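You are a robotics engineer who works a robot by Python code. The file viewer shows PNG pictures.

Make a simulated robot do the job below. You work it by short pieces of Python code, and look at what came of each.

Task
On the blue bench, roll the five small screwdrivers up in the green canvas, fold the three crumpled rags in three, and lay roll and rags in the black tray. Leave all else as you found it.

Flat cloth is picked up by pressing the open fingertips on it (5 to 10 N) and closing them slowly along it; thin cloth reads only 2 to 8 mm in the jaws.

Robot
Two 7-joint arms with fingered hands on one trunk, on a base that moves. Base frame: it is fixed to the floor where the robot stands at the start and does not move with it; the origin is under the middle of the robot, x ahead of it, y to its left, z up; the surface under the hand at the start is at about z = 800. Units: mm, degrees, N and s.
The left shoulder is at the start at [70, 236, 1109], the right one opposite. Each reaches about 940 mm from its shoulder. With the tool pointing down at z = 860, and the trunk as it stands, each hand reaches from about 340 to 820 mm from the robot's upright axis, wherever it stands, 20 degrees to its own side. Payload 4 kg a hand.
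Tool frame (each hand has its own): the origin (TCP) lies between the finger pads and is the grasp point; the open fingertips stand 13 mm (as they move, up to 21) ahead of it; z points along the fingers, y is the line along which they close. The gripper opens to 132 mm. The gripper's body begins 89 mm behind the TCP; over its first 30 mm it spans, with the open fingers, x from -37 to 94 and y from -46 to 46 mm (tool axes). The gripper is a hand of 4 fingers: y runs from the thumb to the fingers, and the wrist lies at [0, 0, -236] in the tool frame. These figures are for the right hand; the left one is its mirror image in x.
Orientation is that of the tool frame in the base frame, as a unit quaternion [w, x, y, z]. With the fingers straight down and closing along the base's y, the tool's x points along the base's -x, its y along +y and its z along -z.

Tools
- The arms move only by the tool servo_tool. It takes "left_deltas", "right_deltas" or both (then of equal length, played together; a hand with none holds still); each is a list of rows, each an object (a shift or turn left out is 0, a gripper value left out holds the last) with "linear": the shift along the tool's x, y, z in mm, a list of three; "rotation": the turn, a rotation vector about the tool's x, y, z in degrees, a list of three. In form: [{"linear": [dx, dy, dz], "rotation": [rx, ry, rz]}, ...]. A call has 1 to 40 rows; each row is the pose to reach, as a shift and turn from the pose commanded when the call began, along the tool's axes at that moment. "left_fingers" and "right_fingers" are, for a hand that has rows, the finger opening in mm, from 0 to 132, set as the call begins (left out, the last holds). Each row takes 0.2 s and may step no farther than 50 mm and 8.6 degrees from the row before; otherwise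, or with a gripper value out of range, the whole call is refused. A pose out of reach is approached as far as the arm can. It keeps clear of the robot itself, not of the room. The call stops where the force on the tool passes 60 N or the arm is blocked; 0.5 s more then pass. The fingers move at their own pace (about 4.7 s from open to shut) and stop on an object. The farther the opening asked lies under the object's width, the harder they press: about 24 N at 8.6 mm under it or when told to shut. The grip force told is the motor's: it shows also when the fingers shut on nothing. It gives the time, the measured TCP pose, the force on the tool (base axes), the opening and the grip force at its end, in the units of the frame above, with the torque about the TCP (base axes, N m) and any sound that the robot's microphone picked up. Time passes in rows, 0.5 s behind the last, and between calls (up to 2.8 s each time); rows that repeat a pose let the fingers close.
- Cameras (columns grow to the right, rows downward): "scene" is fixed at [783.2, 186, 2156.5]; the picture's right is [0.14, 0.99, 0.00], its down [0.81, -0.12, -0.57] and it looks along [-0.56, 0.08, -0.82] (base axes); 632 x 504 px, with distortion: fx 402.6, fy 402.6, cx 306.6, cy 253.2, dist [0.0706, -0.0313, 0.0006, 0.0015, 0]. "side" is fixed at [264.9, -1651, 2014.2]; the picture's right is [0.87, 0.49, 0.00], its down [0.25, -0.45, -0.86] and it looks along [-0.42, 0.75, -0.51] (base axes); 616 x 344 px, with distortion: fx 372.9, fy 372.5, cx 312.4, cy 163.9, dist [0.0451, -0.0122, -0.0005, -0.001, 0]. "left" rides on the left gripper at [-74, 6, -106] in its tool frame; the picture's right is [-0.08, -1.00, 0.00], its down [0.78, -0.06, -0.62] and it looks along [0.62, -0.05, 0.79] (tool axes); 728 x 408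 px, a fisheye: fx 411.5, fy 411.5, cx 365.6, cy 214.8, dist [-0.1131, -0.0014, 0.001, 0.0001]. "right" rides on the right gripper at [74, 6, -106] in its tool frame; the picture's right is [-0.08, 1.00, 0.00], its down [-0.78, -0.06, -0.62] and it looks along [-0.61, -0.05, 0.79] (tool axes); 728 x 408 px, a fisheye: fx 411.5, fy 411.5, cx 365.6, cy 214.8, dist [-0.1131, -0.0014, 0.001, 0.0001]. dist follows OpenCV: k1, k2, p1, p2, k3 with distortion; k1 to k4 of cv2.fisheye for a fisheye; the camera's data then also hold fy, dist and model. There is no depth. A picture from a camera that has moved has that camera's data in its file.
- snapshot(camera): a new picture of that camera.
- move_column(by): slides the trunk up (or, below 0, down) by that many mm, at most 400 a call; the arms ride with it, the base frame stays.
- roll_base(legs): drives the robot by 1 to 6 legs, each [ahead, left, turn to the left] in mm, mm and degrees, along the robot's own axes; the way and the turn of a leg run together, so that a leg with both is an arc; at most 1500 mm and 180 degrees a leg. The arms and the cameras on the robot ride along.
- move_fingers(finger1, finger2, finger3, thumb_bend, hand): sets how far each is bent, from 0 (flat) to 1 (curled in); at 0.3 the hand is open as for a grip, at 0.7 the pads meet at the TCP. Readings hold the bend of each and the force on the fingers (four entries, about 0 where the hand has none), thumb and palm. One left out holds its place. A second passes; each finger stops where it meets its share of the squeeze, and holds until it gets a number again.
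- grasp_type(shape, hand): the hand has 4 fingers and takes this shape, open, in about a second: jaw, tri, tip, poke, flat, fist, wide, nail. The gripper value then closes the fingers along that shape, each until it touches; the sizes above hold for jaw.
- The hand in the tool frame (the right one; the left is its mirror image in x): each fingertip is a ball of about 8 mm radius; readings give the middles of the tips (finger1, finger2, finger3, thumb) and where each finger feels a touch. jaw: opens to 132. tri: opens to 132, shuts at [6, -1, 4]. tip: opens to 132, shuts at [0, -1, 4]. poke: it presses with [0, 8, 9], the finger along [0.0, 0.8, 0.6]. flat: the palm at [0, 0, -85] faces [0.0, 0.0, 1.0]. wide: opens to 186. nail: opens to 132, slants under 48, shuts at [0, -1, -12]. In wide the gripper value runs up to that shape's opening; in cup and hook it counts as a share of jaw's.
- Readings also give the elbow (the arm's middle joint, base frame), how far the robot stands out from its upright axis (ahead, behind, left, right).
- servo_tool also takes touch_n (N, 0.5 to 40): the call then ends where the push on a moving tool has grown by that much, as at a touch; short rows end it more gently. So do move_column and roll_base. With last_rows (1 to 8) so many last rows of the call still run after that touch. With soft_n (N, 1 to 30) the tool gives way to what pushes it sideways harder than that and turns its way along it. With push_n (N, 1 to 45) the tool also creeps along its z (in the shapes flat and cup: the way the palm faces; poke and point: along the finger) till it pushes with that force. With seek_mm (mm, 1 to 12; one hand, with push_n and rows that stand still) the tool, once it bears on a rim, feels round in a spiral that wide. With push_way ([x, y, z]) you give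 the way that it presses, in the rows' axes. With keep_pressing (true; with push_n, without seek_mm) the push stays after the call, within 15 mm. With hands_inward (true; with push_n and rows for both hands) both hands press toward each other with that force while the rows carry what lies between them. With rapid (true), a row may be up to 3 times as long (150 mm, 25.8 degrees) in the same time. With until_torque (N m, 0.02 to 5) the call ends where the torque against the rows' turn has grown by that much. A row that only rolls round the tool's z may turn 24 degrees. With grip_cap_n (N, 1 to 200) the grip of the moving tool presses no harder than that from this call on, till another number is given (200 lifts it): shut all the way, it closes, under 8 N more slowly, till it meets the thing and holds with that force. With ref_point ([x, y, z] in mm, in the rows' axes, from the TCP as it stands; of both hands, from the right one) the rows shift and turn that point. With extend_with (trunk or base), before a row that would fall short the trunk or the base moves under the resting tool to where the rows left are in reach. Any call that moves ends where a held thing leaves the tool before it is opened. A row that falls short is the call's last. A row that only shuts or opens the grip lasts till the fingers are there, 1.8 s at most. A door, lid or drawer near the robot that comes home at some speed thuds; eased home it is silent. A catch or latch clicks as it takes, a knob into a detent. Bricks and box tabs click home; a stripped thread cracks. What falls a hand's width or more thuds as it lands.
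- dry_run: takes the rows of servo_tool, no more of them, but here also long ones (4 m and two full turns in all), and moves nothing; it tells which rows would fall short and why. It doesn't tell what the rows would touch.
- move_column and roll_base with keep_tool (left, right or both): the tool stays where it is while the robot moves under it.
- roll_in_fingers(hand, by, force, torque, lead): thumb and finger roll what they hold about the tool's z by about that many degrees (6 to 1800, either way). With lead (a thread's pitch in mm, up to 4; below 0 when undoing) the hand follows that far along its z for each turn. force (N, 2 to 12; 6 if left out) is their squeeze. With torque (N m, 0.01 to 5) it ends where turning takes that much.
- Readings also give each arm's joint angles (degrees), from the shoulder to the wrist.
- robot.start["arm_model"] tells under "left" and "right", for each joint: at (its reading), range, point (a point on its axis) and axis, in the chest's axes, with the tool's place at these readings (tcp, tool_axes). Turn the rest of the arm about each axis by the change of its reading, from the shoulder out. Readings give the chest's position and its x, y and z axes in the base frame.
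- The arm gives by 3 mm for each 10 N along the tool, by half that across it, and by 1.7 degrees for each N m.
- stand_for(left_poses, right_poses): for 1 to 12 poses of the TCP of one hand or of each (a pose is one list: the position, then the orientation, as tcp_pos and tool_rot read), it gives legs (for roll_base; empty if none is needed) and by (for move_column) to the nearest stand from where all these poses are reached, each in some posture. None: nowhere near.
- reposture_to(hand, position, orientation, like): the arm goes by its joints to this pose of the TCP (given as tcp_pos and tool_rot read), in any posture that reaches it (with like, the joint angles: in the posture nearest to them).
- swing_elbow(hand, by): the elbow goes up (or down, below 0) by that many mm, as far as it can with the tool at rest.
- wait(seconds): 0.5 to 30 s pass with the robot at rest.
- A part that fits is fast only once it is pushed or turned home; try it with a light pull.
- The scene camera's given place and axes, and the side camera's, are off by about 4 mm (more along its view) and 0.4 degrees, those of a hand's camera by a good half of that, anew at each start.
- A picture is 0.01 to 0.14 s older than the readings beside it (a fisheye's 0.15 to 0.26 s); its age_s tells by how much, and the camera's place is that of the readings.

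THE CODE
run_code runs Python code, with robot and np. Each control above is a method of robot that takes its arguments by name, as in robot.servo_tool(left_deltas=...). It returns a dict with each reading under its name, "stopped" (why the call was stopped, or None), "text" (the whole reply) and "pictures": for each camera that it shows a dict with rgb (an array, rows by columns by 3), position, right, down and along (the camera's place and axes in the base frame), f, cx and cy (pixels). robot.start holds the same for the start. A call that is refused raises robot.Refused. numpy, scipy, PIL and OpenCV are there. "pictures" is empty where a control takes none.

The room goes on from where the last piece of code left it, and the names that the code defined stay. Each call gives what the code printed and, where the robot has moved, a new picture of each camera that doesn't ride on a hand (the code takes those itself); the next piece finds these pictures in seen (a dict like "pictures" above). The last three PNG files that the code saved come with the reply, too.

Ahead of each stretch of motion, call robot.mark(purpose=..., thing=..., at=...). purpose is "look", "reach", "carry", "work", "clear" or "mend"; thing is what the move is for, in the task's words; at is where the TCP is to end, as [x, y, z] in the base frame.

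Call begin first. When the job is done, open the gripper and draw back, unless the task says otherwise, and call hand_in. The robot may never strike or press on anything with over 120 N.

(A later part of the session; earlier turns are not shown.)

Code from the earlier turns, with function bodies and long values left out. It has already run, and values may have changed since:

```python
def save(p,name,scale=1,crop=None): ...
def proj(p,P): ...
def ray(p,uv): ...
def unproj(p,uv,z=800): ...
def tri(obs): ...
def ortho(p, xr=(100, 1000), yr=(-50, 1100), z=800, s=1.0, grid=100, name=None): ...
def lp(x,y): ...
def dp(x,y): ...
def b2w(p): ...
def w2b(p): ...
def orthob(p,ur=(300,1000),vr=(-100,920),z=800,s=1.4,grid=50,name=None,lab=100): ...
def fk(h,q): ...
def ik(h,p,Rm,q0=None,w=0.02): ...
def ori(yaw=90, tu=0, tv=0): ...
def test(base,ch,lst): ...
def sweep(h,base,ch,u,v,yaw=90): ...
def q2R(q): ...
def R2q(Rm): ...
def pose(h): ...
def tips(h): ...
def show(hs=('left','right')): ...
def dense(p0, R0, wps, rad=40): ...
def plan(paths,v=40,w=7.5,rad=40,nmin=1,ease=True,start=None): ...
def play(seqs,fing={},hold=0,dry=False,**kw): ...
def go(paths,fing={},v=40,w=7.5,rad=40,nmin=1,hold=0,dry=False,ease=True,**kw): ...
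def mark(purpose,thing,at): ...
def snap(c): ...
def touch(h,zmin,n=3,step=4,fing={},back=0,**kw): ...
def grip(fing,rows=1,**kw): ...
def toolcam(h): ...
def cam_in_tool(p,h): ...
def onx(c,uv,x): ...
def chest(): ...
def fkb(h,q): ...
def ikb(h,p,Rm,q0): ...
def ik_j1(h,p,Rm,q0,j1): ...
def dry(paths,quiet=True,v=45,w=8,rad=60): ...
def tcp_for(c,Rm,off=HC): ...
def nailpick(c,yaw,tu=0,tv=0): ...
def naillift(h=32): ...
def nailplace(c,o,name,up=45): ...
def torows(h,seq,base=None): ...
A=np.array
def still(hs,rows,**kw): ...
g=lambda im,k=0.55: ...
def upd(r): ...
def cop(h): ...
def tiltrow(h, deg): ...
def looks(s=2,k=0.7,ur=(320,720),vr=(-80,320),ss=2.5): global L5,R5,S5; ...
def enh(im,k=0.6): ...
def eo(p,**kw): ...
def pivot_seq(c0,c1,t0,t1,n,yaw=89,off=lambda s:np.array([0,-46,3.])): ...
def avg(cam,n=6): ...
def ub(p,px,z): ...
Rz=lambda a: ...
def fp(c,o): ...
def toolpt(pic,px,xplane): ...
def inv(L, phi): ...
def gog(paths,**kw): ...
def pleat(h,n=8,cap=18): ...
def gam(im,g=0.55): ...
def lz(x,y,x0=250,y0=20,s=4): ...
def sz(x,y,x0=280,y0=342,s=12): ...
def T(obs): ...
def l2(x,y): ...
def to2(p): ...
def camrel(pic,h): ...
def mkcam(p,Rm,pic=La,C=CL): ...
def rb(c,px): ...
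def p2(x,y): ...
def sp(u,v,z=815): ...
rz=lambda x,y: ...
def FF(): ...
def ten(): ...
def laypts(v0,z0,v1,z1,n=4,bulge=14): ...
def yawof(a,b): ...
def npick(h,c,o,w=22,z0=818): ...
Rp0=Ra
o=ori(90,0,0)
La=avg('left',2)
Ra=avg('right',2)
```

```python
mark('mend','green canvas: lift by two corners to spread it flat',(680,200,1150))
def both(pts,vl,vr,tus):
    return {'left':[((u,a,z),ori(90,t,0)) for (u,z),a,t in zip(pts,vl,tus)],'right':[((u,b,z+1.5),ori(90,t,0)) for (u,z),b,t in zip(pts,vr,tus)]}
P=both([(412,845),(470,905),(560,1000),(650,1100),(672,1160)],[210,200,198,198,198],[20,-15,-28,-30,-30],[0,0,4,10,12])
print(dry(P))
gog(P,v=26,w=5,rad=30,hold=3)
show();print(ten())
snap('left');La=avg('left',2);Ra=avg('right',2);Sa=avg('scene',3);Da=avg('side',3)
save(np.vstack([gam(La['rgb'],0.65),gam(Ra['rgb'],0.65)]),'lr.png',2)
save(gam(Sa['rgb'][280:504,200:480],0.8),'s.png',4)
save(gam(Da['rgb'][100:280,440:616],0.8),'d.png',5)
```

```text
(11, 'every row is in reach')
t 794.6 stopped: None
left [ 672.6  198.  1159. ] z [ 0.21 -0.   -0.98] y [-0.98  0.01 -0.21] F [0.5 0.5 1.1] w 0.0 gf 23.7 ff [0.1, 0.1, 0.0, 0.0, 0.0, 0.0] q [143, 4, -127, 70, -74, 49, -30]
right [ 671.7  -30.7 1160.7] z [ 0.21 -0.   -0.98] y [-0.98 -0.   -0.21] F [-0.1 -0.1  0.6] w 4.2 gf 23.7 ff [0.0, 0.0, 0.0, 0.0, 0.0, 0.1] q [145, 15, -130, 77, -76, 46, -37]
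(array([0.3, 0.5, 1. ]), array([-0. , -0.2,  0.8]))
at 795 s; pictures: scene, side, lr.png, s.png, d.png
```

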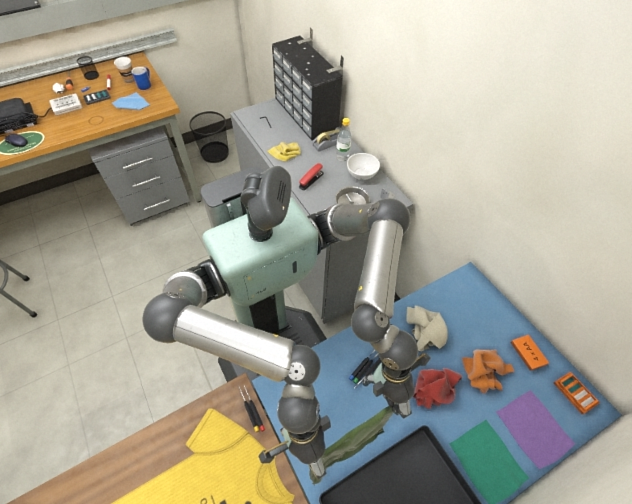

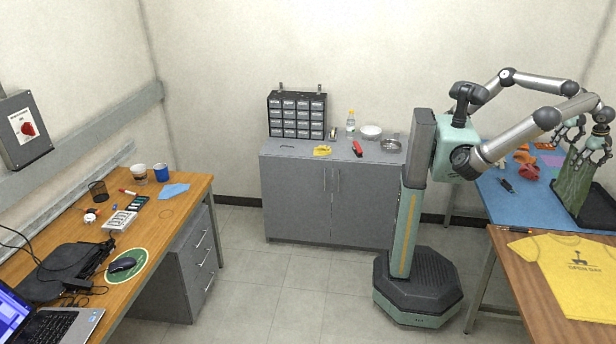

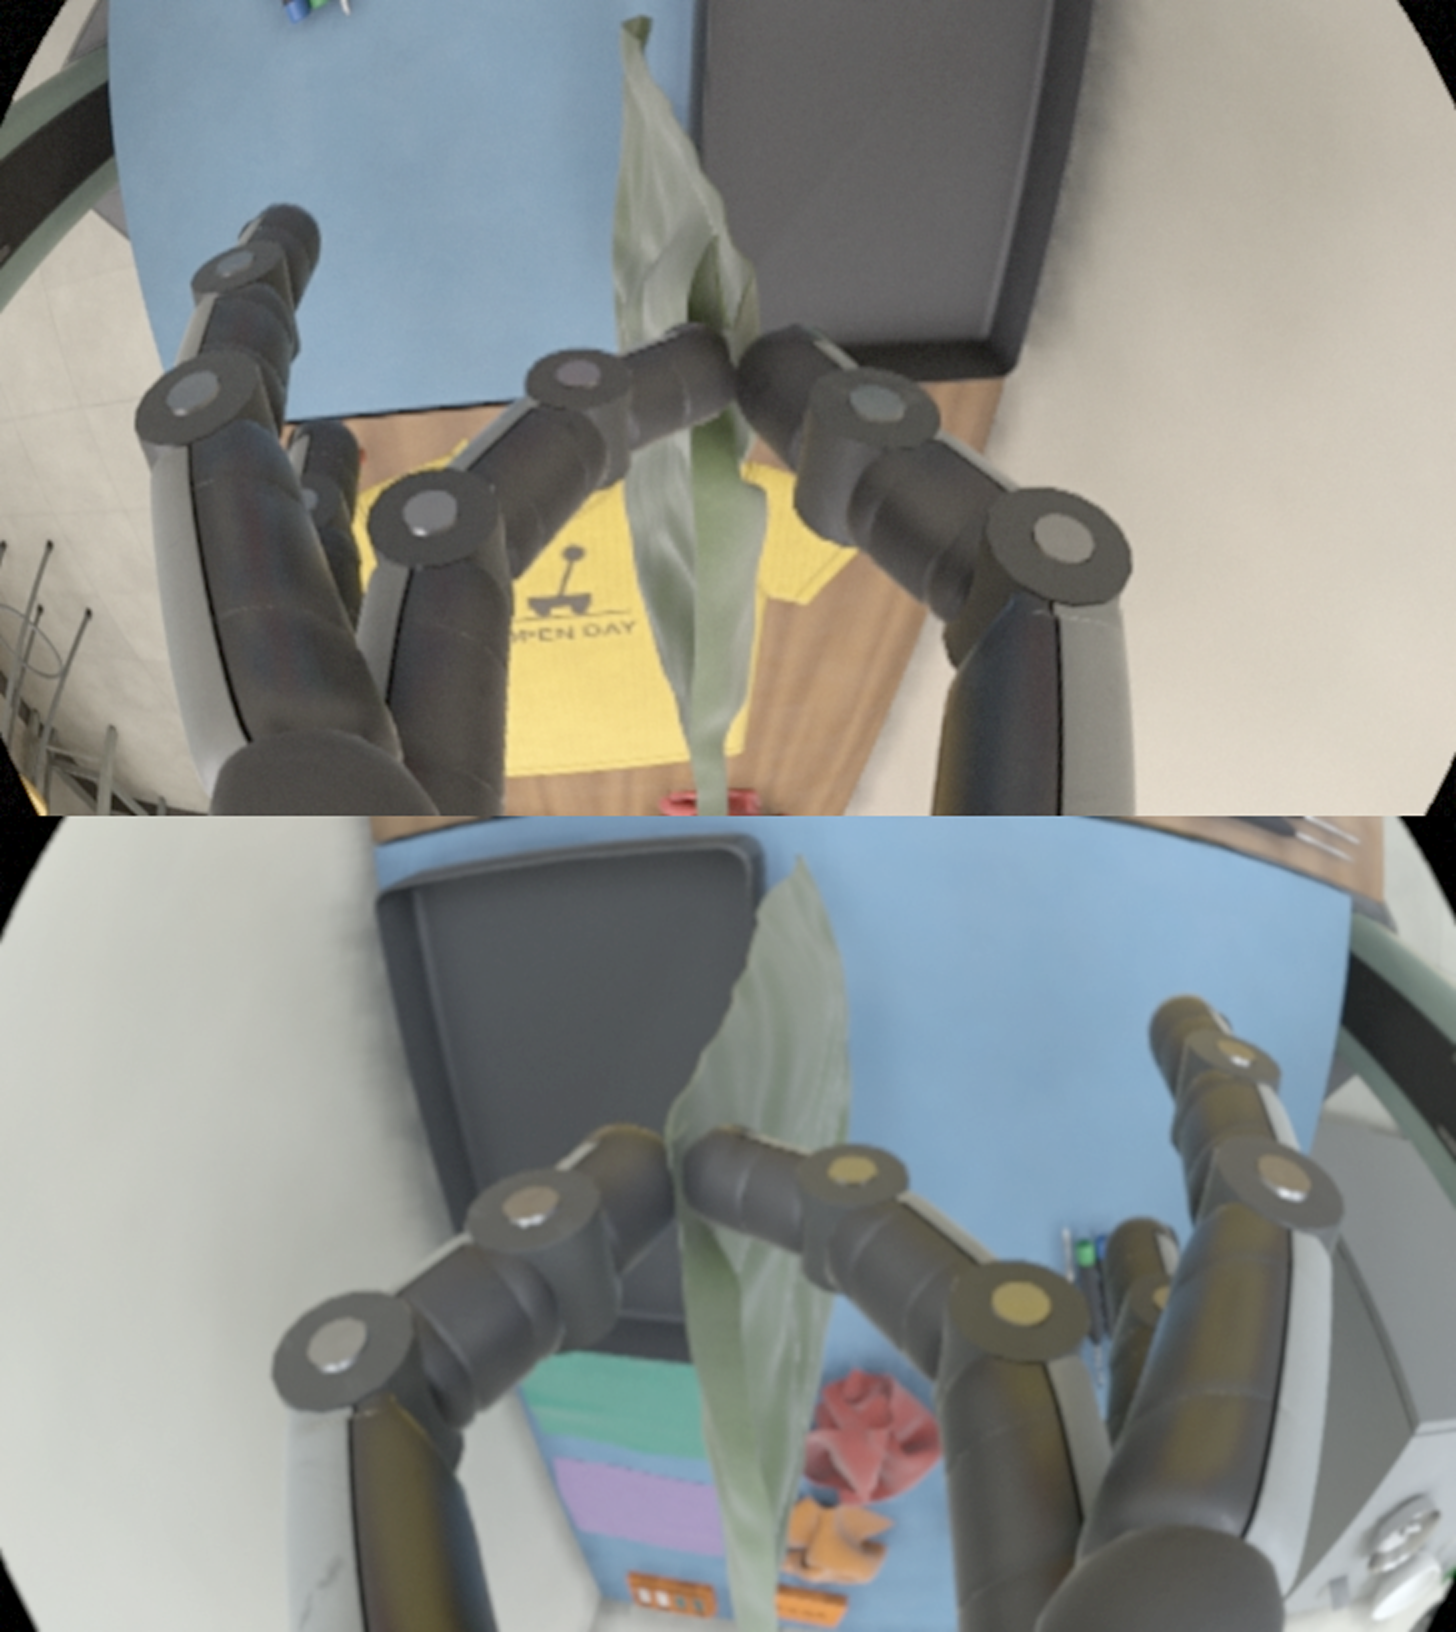

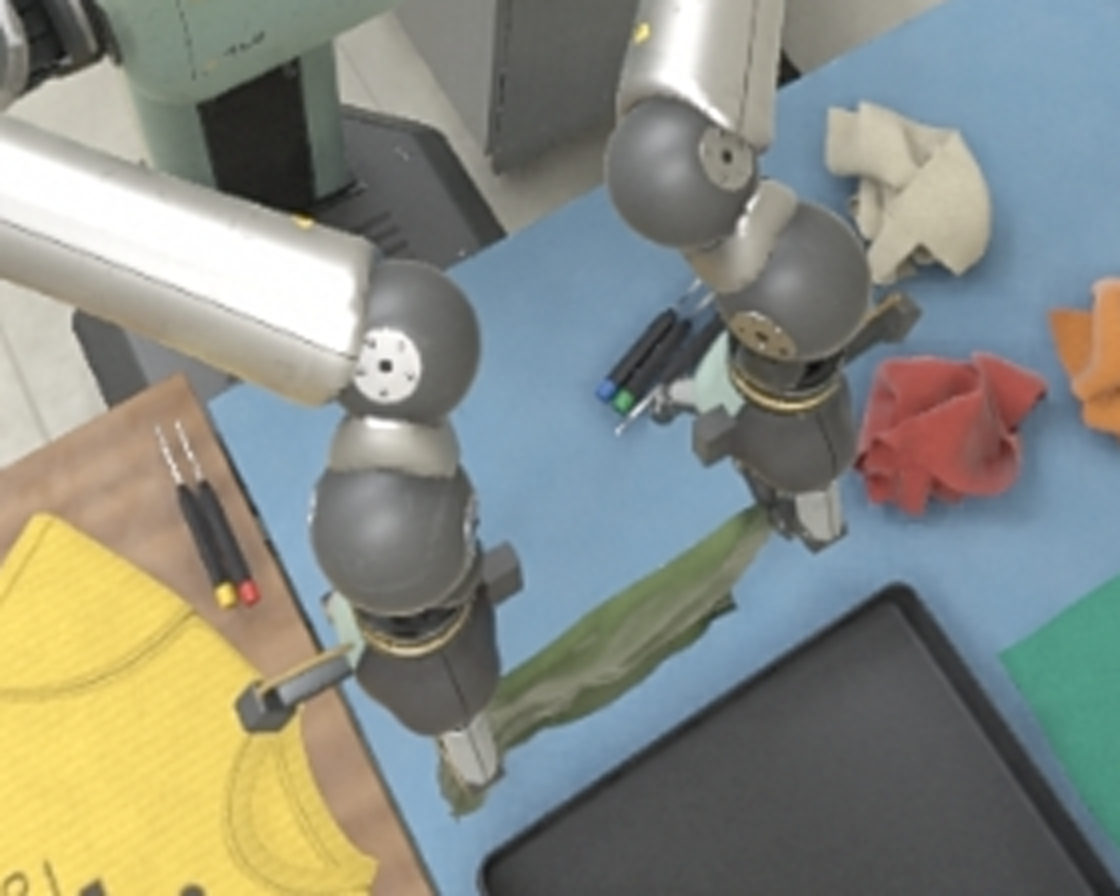

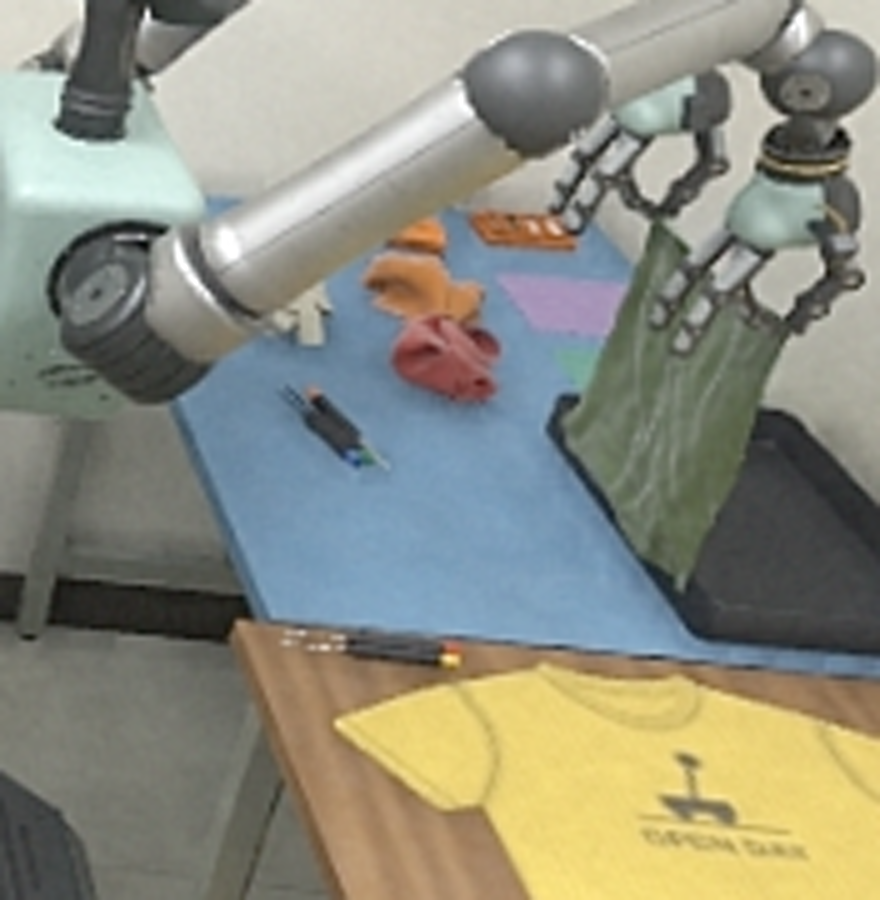

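```python
print('B',T([(La,p2(635,20)),(Da,(567/5+440,440/5+100))]),T([(Sa,(733/4+200,608/4+280)),(Da,(567/5+440,440/5+100))]))
print('A',T([(Ra,p2(800,857-816)),(Da,(680/5+440,592/5+100))]))
print('mid',T([(Sa,(640/4+200,690/4+280)),(Da,(635/5+440,540/5+100))]))
```

```text
B (array([685.3, 208.9, 862.6]), ([array([-1.5, -0.6]), array([0.3, 0.1])],)) (array([686.1, 212.5, 860.2]), ([array([ 0. , -0.2]), array([0.1, 0.1])],))
A (array([702. , -26.7, 846.6]), ([array([1.2, 0.6]), array([0.3, 0.1])],))
mid (array([710.1, 117.8, 814.8]), ([array([-0.5,  7.4]), array([-4. , -2.1])],))
at 795 s; pictures: none, as the robot has not moved
```

```python
mark('mend','green canvas: lay it out flat',(380,200,818))
P=both([(676,1122),(645,1085),(575,1025),(500,950),(430,875),(392,832),(378,820)],[199]*7,[-32,-33,-33,-33,-33,-33,-33],[12,11,8,5,2,0,0])
print(dry(P))
gog(P,v=22,w=5,rad=25,hold=3)
show();print(ten())
snap('left');La=avg('left',2);Ra=avg('right',2);Sa=avg('scene',4)
save(np.vstack([gam(La['rgb'],0.65),gam(Ra['rgb'],0.65)]),'lr.png',2)
save(gam(eo(Sa,ur=(300,800),vr=(-250,450),z=803,s=2,grid=20),0.8),'a.png')
```

```text
(11, 'every row is in reach')
t 800.5 stopped: None
left [376.6 197.9 820.5] z [-0.  0. -1.] y [-1. -0.  0.] F [0.4 0.5 1.1] w 0.0 gf 23.6 ff [0.1, 0.1, 0.0, 0.0, 0.0, 0.0] q [115, 15, -118, 137, -58, 2, 27]
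right [378.6 -31.3 821.3] z [ 0.  0. -1.] y [-1.  0. -0.] F [ 0.1 -0.   0.8] w 4.2 gf 23.8 ff [0.0, 0.1, 0.1, 0.0, 0.0, 0.0] q [115, 35, -122, 144, -64, -2, 14]
(array([0.4, 0.3, 1.2]), array([ 0.2, -0.2,  0.8]))
at 801 s; pictures: scene, side, lr.png, a.png
```

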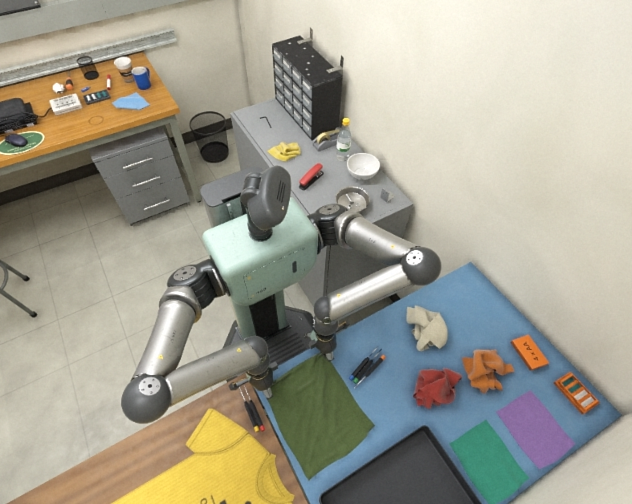

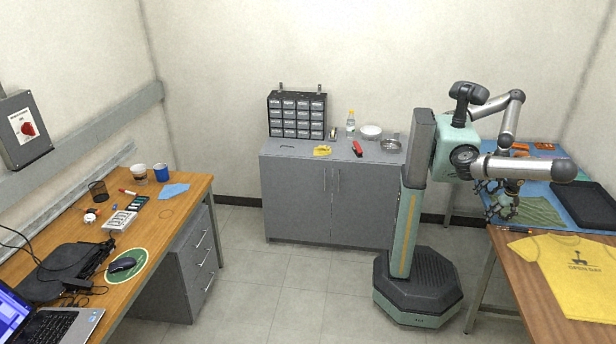

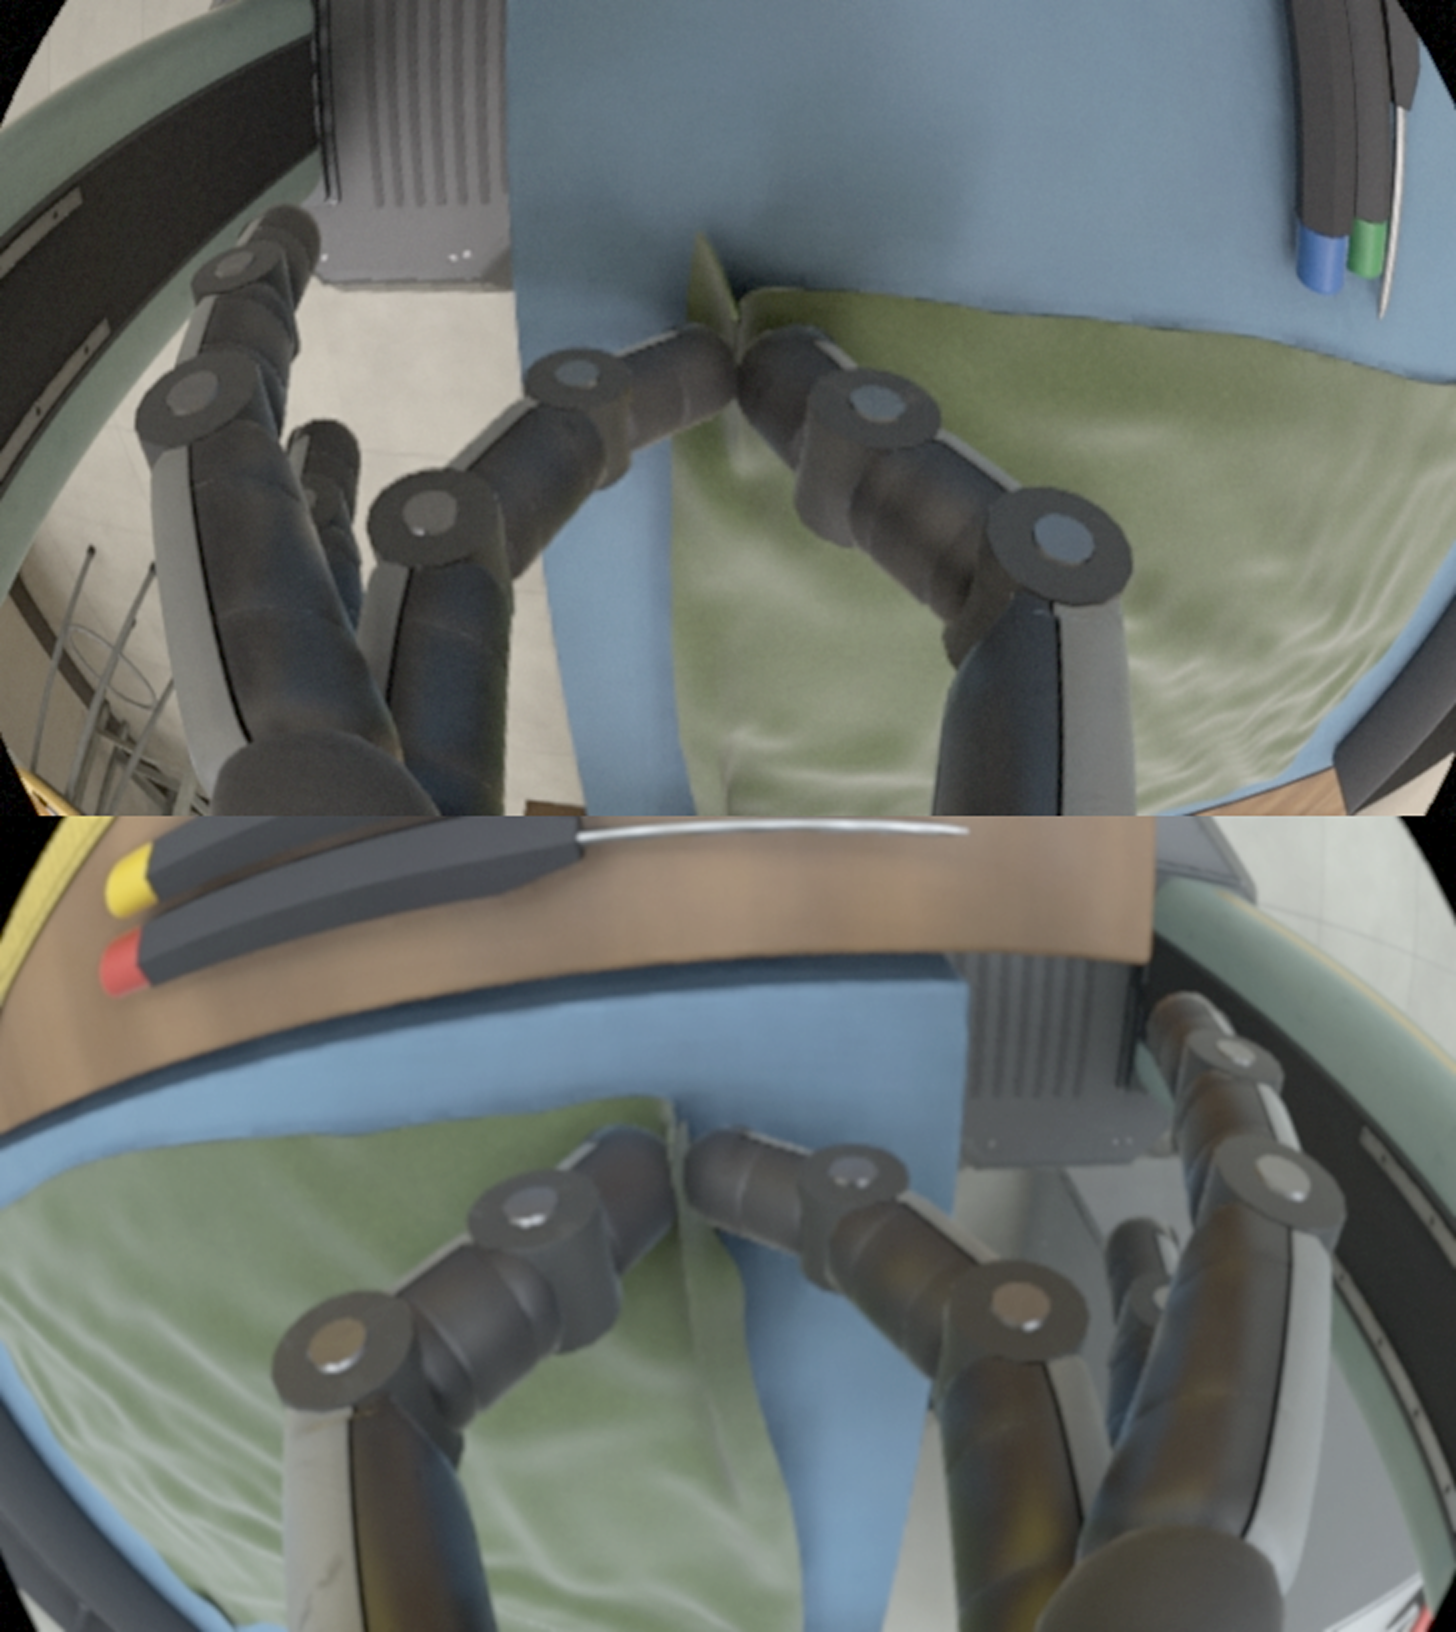

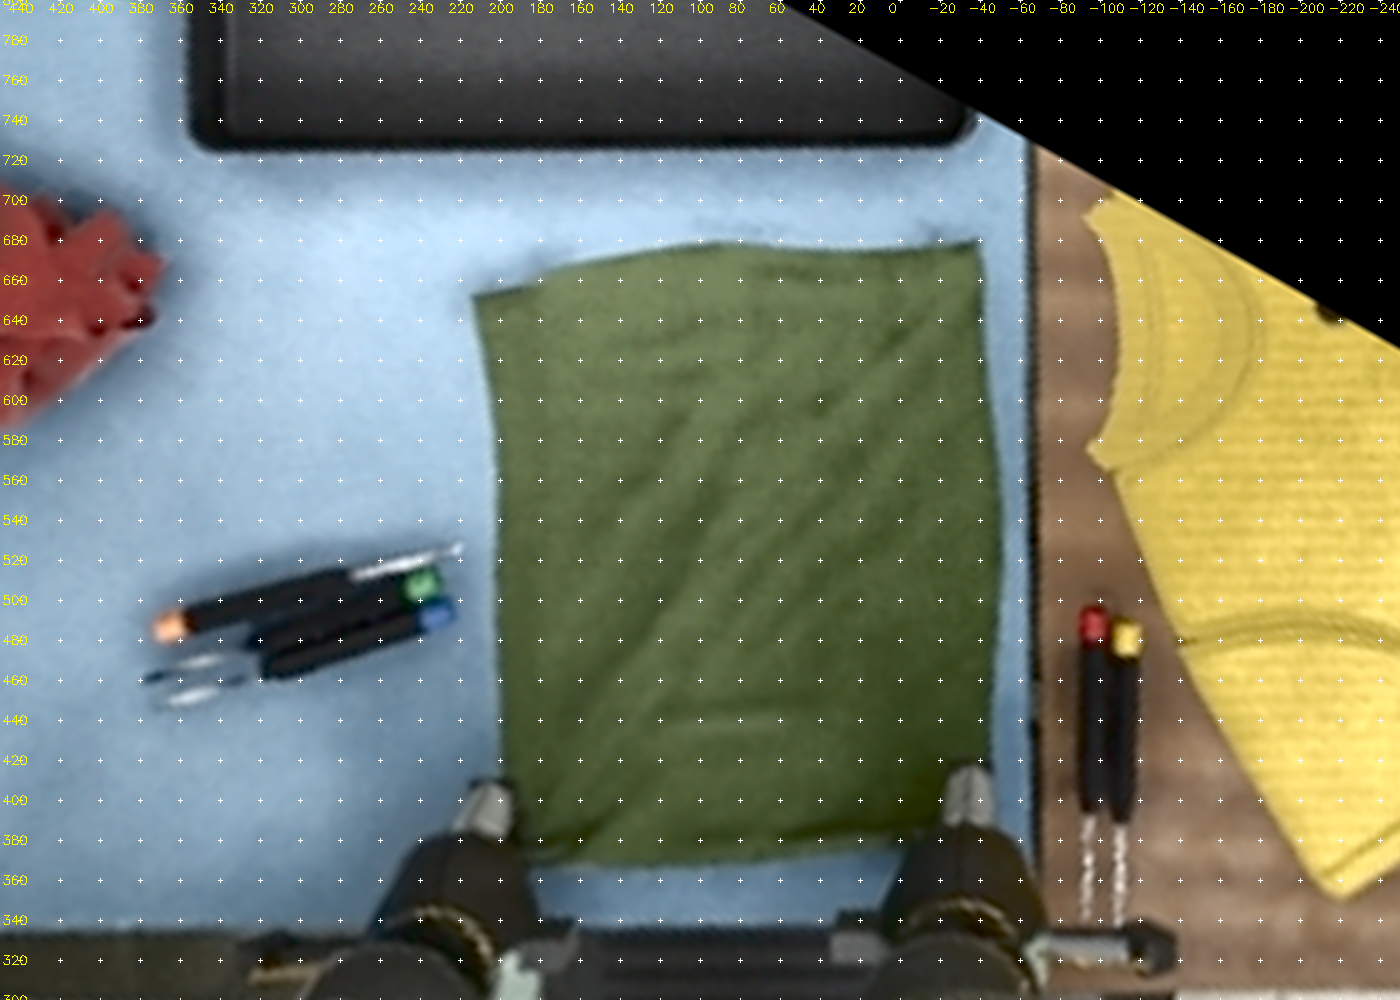

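```python
mark('clear','green canvas',(480,335,900))
grip({'left':22,'right':26},rows=2)
o=ori(90,0,0)
P={'left':[((377,199,850),o),((420,265,895),ori(98,0,0)),((482,335,895),ori(105,0,0))],'right':[((379,-32,852),o),((415,-60,895),ori(50,0,0)),((455,-95,895),ori(2,0,0))]}
print(dry(P))
gog(P,v=24,w=8,rad=25)
mark('reach','orange screwdriver',(490,340,800))
upd(robot.grasp_type(shape='nail',hand='left'))
show()
snap('left');La=avg('left',3);Ra=avg('right',3);Sa=avg('scene',4)
save(np.vstack([gam(La['rgb'],0.65),gam(Ra['rgb'],0.65)]),'lr.png',2)
save(gam(eo(Sa,ur=(300,800),vr=(-250,450),z=803,s=2,grid=20),0.8),'a.png')
save(np.hstack([gam(eo(La,ur=(400,570),vr=(200,400),z=807.5,s=4,grid=10),0.7),gam(eo(Ra,ur=(350,520),vr=(-170,-20),z=809.5,s=4,grid=10),0.7)]),'c.png')
```

```text
(12, 'right hand would fall short: row 1 (row 1: joint 4, 5 at its end (1 is at the shoulder); short by 15.0 mm and 1.0 degrees; another posture of the arm reaches the last pose; with extend_with the robot looks for a place from which the rows are in reach)')
NOT MOVED: right hand would fall short: row 1 (row 1: joint 4, 5 at its end (1 is at the shoulder); short by 15.0 mm and 1.0 degrees; another posture of the arm reaches the last pose; with extend_with the robot looks for a place from which the rows are in reach)
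Traceback (most recent call last):
  File "code265", line 6, in <module>
    gog(P,v=24,w=8,rad=25)
    ~~~^^^^^^^^^^^^^^^^^^^
  File "code158", line 7, in gog
    print('NOT MOVED:',t); raise RuntimeError('dry run failed')
                           ^^^^^^^^^^^^^^^^^^^^^^^^^^^^^^^^^^^^
RuntimeError: dry run failed
at 803 s; pictures: scene, side
```

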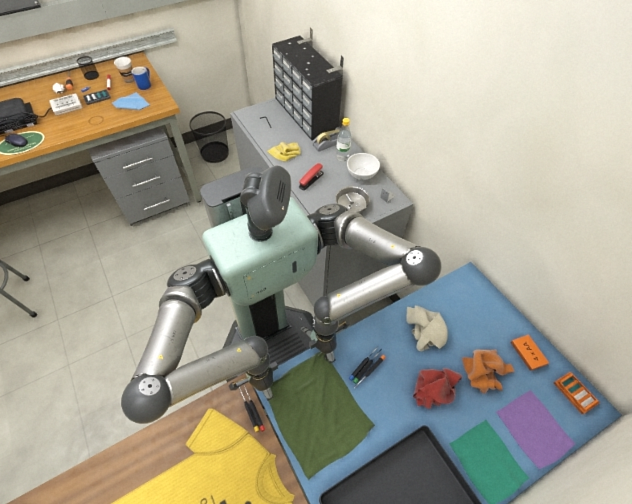

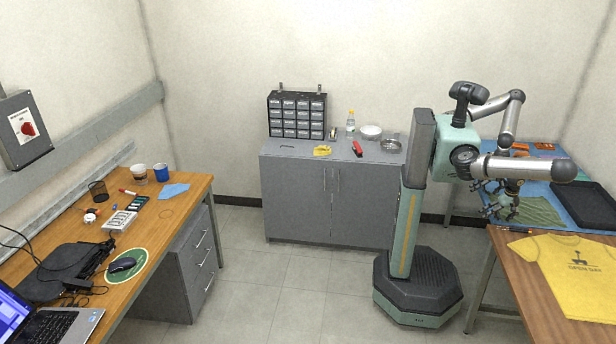

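```python
P={'left':[((377,199,850),o),((420,265,895),ori(98,0,0)),((482,335,895),ori(105,0,0))],'right':[((380,-32,850),ori(88,-7,0)),((425,-58,890),ori(50,-5,0)),((460,-95,890),ori(2,0,0))]}
gog(P,v=24,w=8,rad=25)
mark('reach','orange screwdriver',(490,340,800))
upd(robot.grasp_type(shape='nail',hand='left'))
show()
snap('left');La=avg('left',3);Ra=avg('right',3);Sa=avg('scene',4)
save(np.vstack([gam(La['rgb'],0.65),gam(Ra['rgb'],0.65)]),'lr.png',2)
save(gam(eo(Sa,ur=(300,800),vr=(-250,450),z=803,s=2,grid=20),0.8),'a.png')
save(np.hstack([gam(eo(La,ur=(400,570),vr=(200,400),z=807.5,s=4,grid=10),0.7),gam(eo(Ra,ur=(350,520),vr=(-170,-20),z=809.5,s=4,grid=10),0.7)]),'c.png')
```

```text
t 806.8 stopped: None
left [482.  336.2 894.3] z [ 0. -0. -1.] y [-0.97 -0.26 -0.  ] F [0.5 0.7 0.8] w 131.9 gf 0.0 ff [0.0, 0.0, 0.0, 0.0, 0.0, 0.1] q [128, 42, -125, 128, -66, 16, 6]
right [460.  -94.  889.6] z [-0. -0. -1.] y [-0.04  1.   -0.  ] F [-0.4 -0.1  1.8] w 27.0 gf 0.0 ff [0.1, 0.0, 0.0, 0.0, 0.0, 0.0] q [124, 48, -120, 132, -73, 14, 78]
at 807 s; pictures: scene, side, lr.png, a.png, c.png
```

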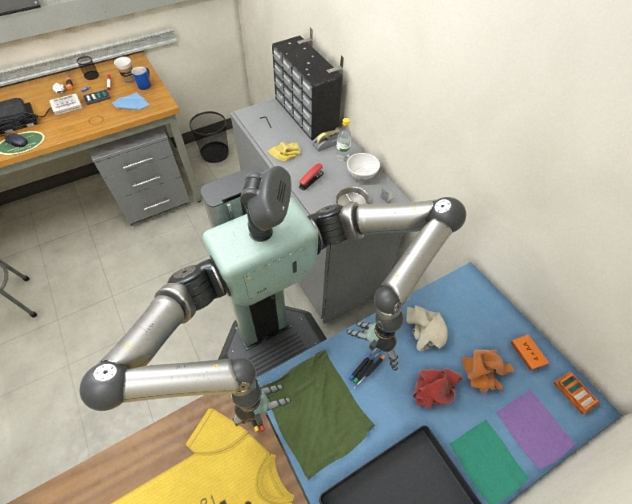

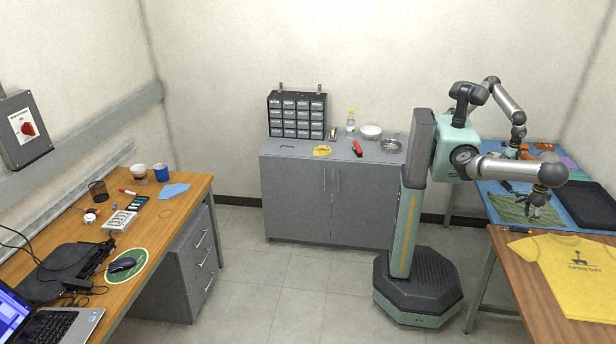

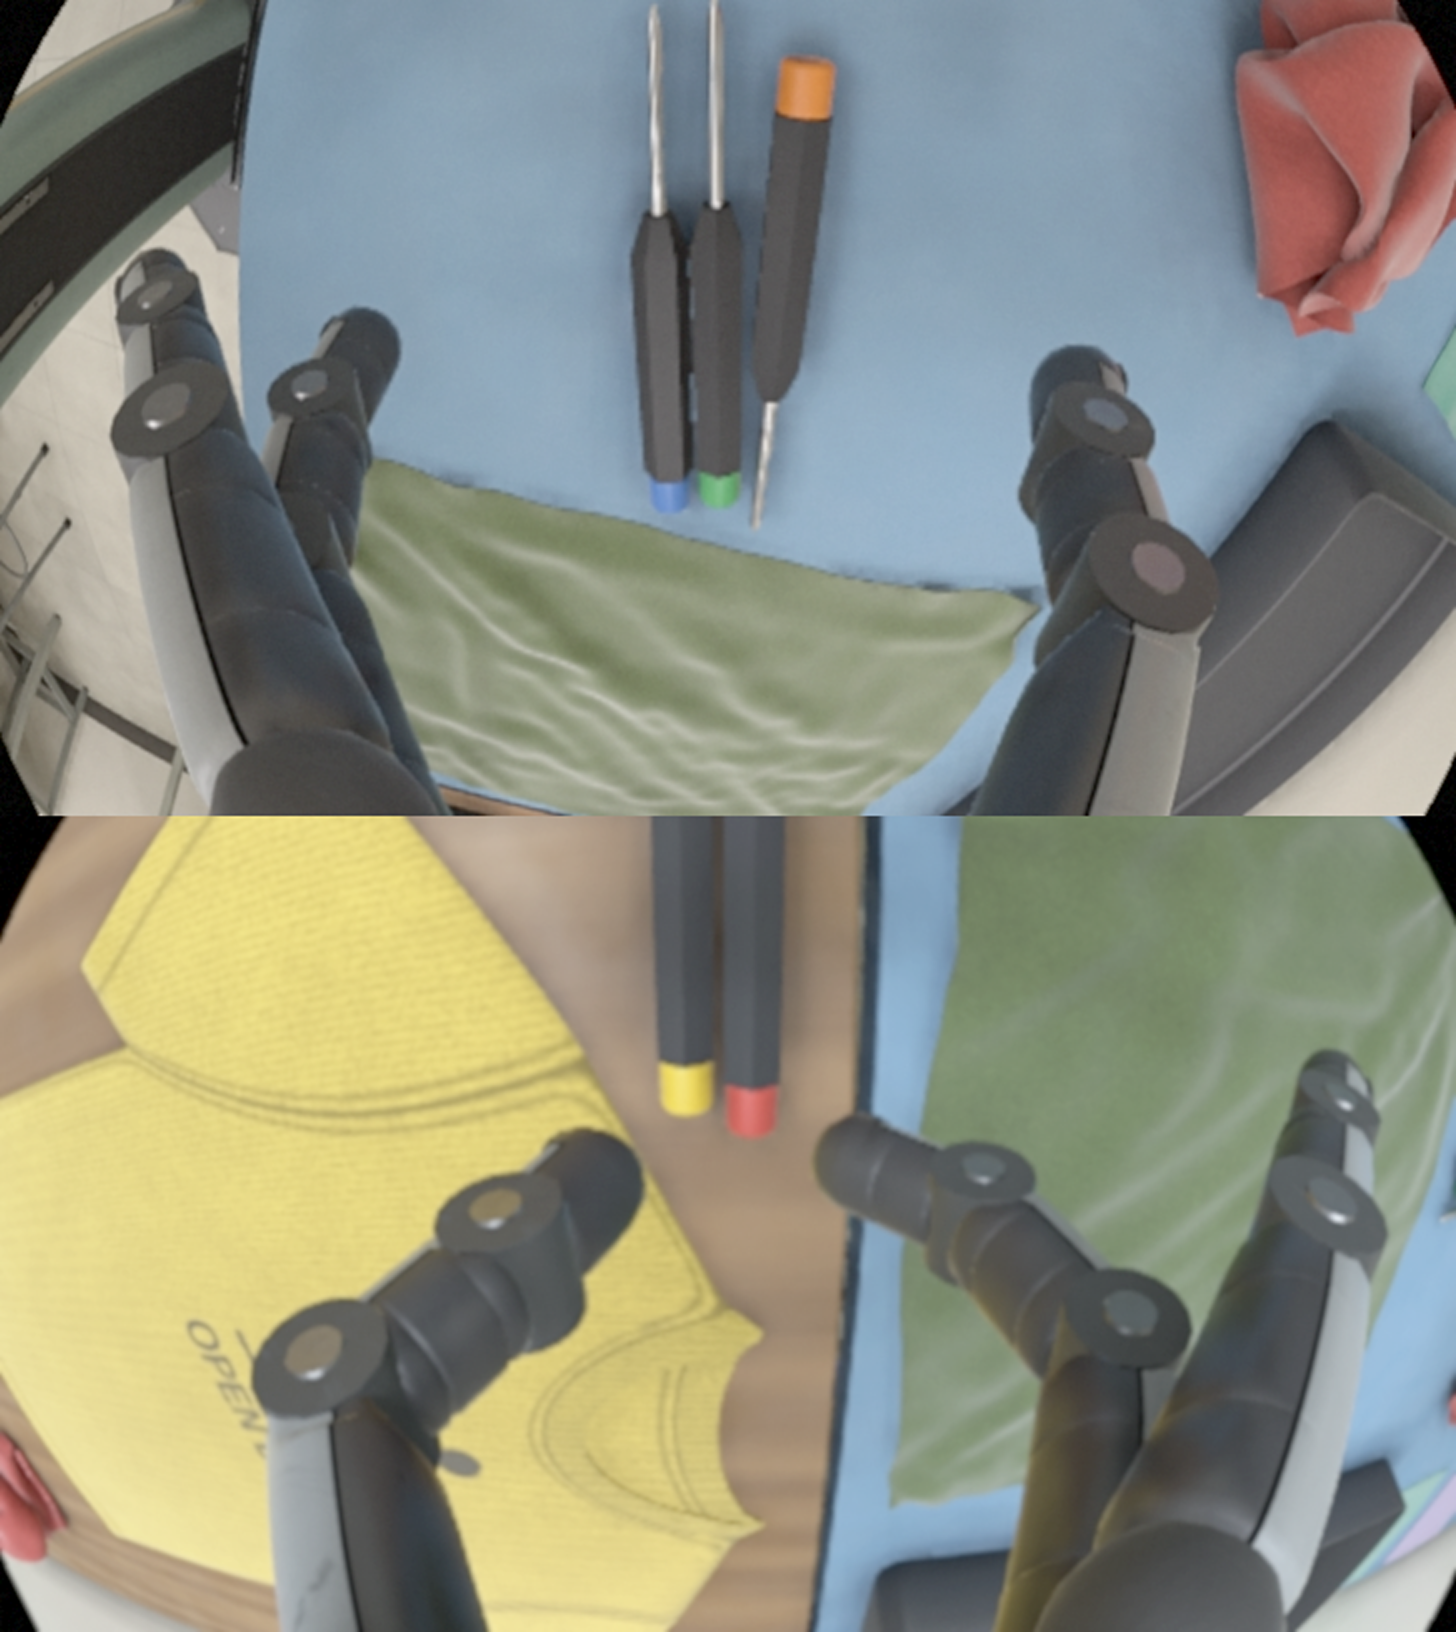

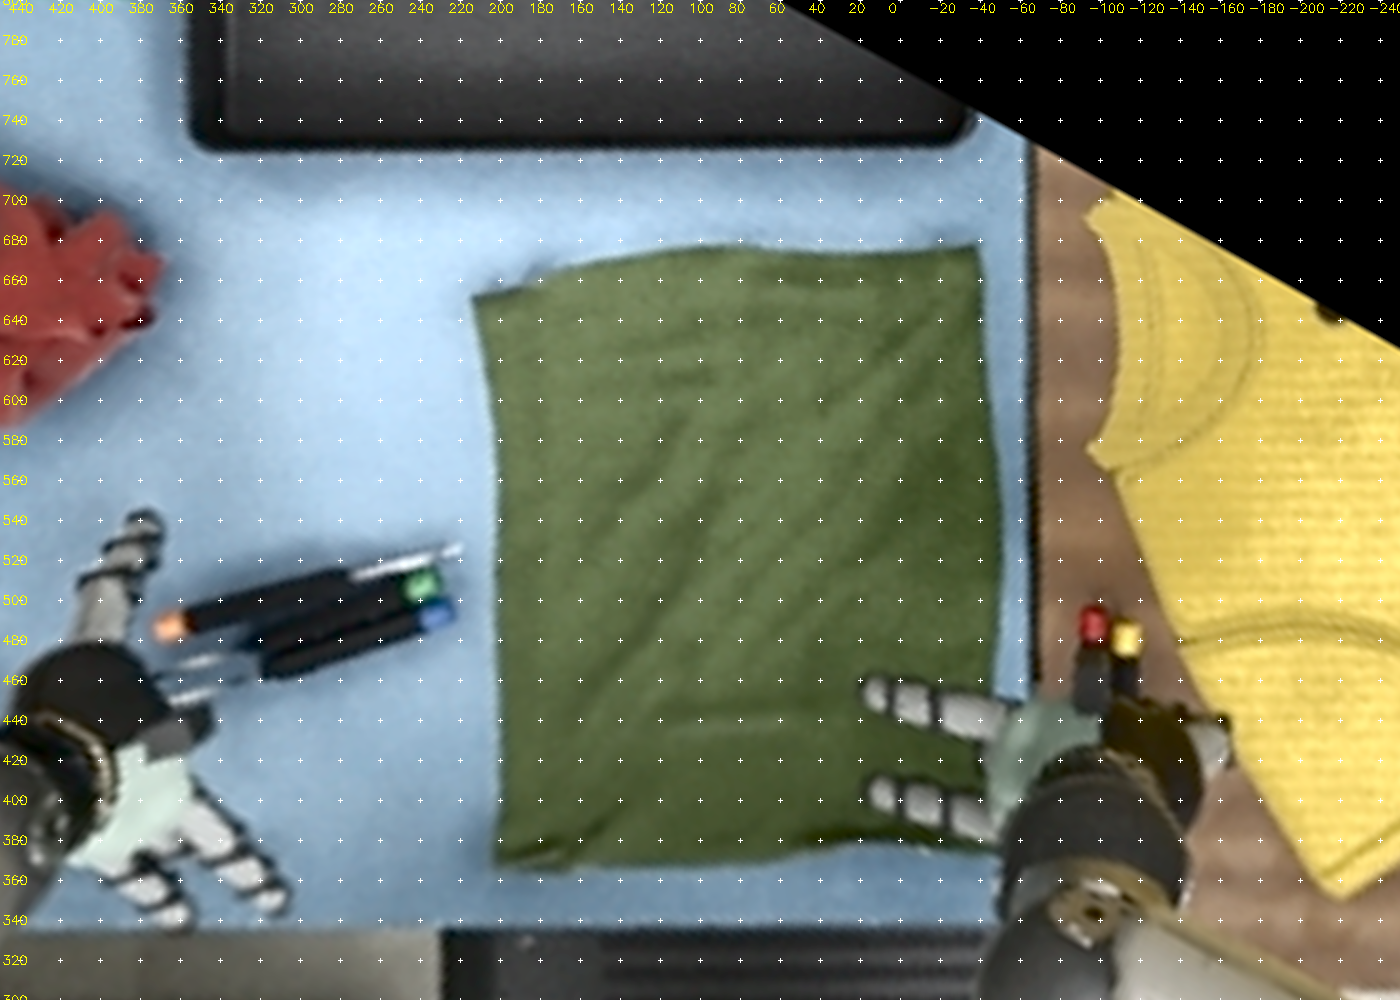

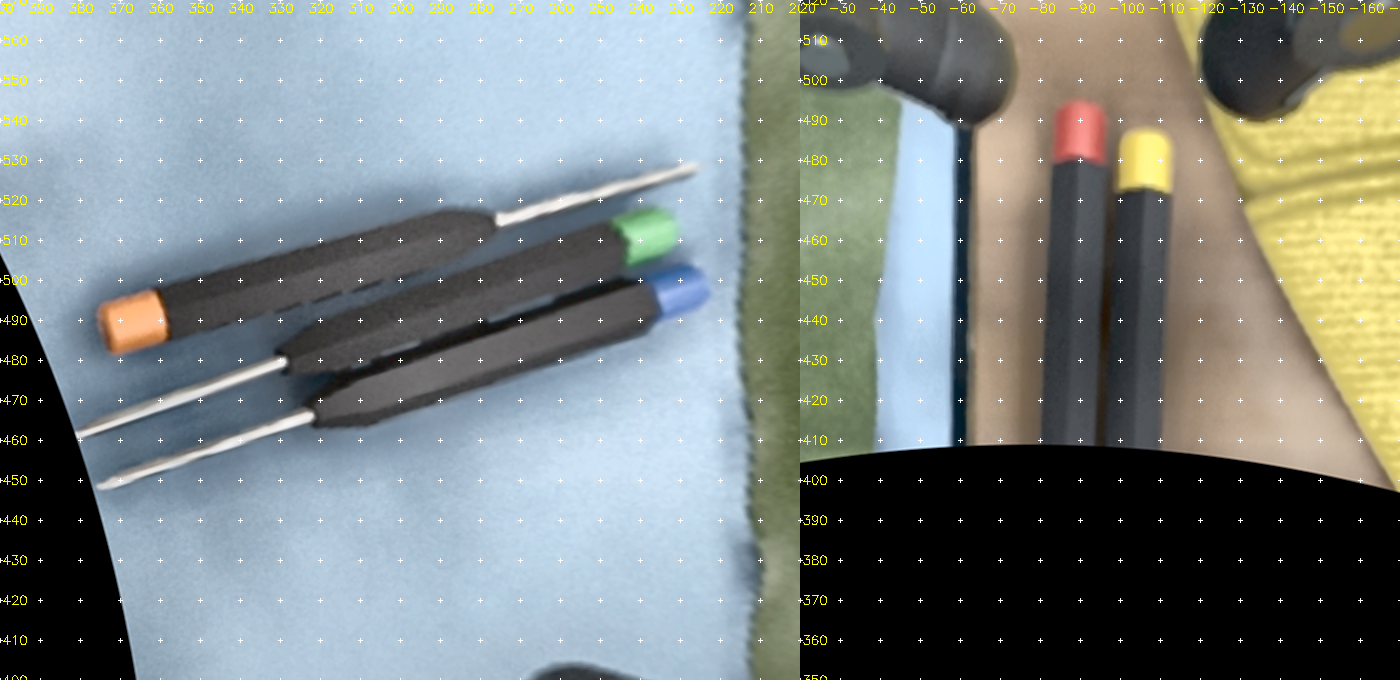

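```python
oo=ori(105,0,0); n=A([0.966,0.259,0]); c0=A([497,343,0.])
gog({'left':[(c0+3*n+[0,0,860],oo),(c0+3*n+[0,0,830],oo)]},fing={'left':24},v=6,w=5,rad=10)
grip({'left':24},rows=1)
print(np.round(tips('left'),1));show(['left'])
snap('left');La=avg('left',2)
save(gam(La['rgb'],0.65),'l.png',2)
```

```text
[[394.8 339.3 841.8]
 [481.1 339.2 841.2]
 [408.9 295.  841.5]
 [520.8 349.5 843. ]]
t 810.7 stopped: None
left [500.1 343.9 830.4] z [-0. -0. -1.] y [-0.97 -0.26  0.  ] F [0.6 0.6 1.1] w 23.6 gf 0.0 ff [0.1, 0.0, 0.0, 0.0, 0.0, 0.1] q [117, 42, -126, 123, -65, 8, 2]
at 811 s; pictures: scene, side, l.png
```

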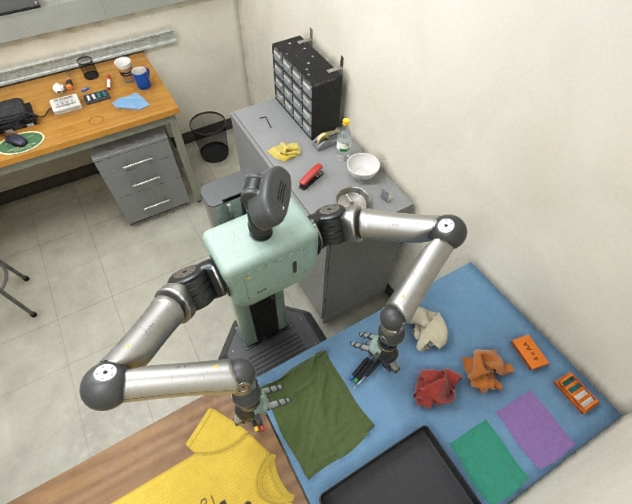

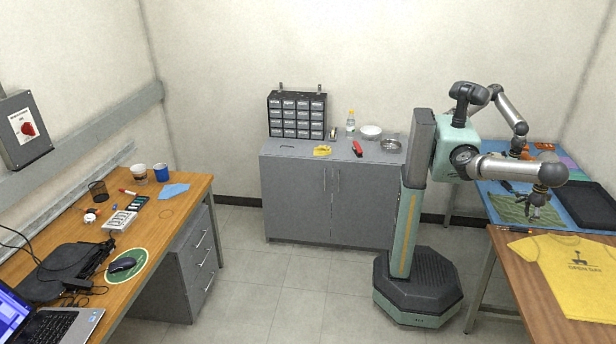

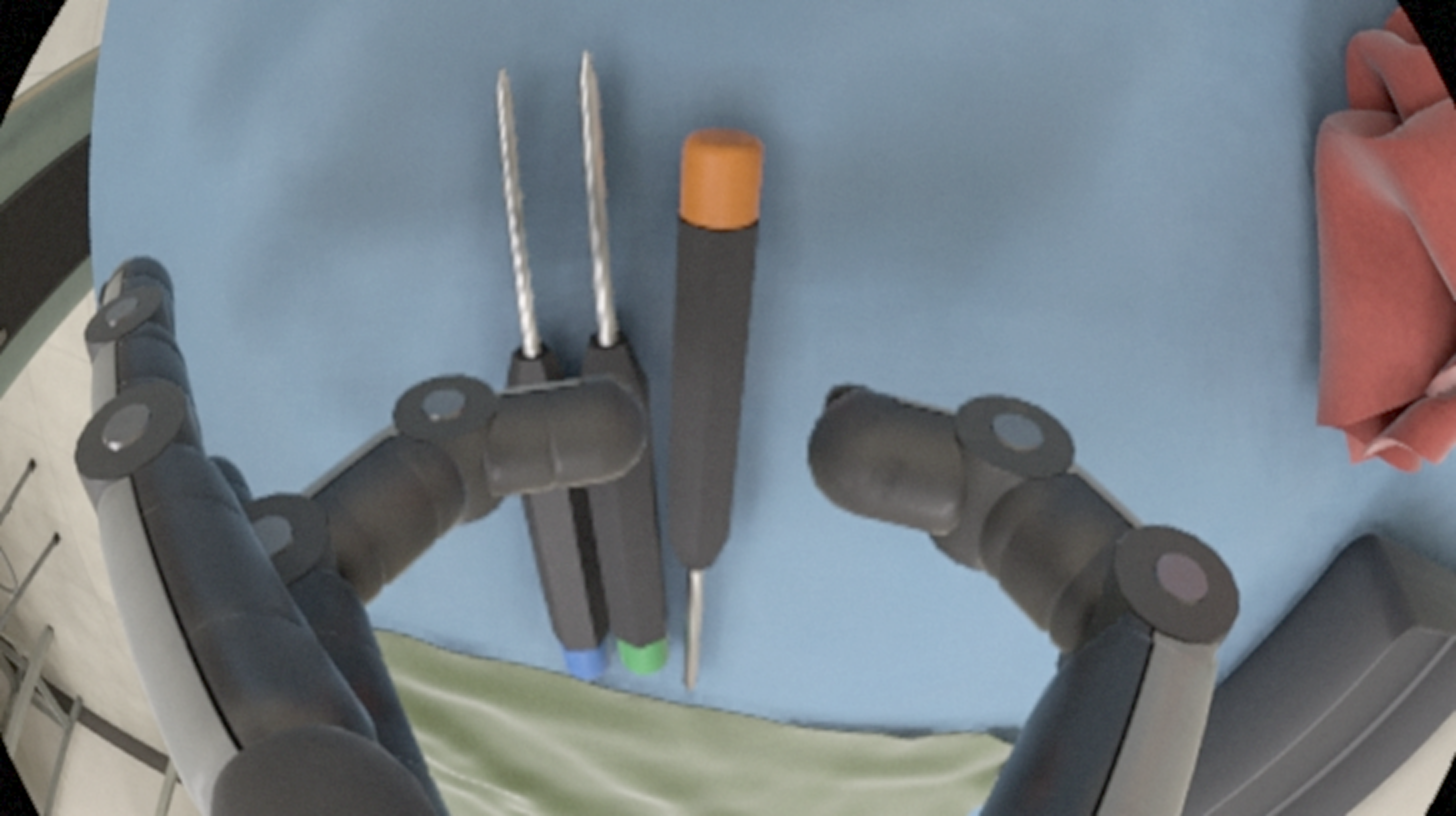

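```python
gog({'left':[(c0+4*n+[0,0,807.5],oo),(c0+32*n+[0,0,807.0],oo),(c0+33*n+[0,0,804.5],oo)]},v=8,w=5,rad=2)
show(['left'])
snap('left');La=avg('left',2)
save(gam(La['rgb'],0.65),'l.png',2)
save(gam(eo(La,ur=(430,600),vr=(200,400),z=807.5,s=4,grid=10),0.7),'c.png')
```

```text
t 813.6 stopped: None
left [529.3 351.5 804.7] z [-0. -0. -1.] y [-0.97 -0.26  0.  ] F [0.1 0.6 1.6] w 23.6 gf 0.0 ff [0.0, 0.2, 0.0, 0.0, 0.1, 0.0] q [111, 41, -125, 115, -65, 6, -4]
at 814 s; pictures: scene, side, l.png, c.png
```

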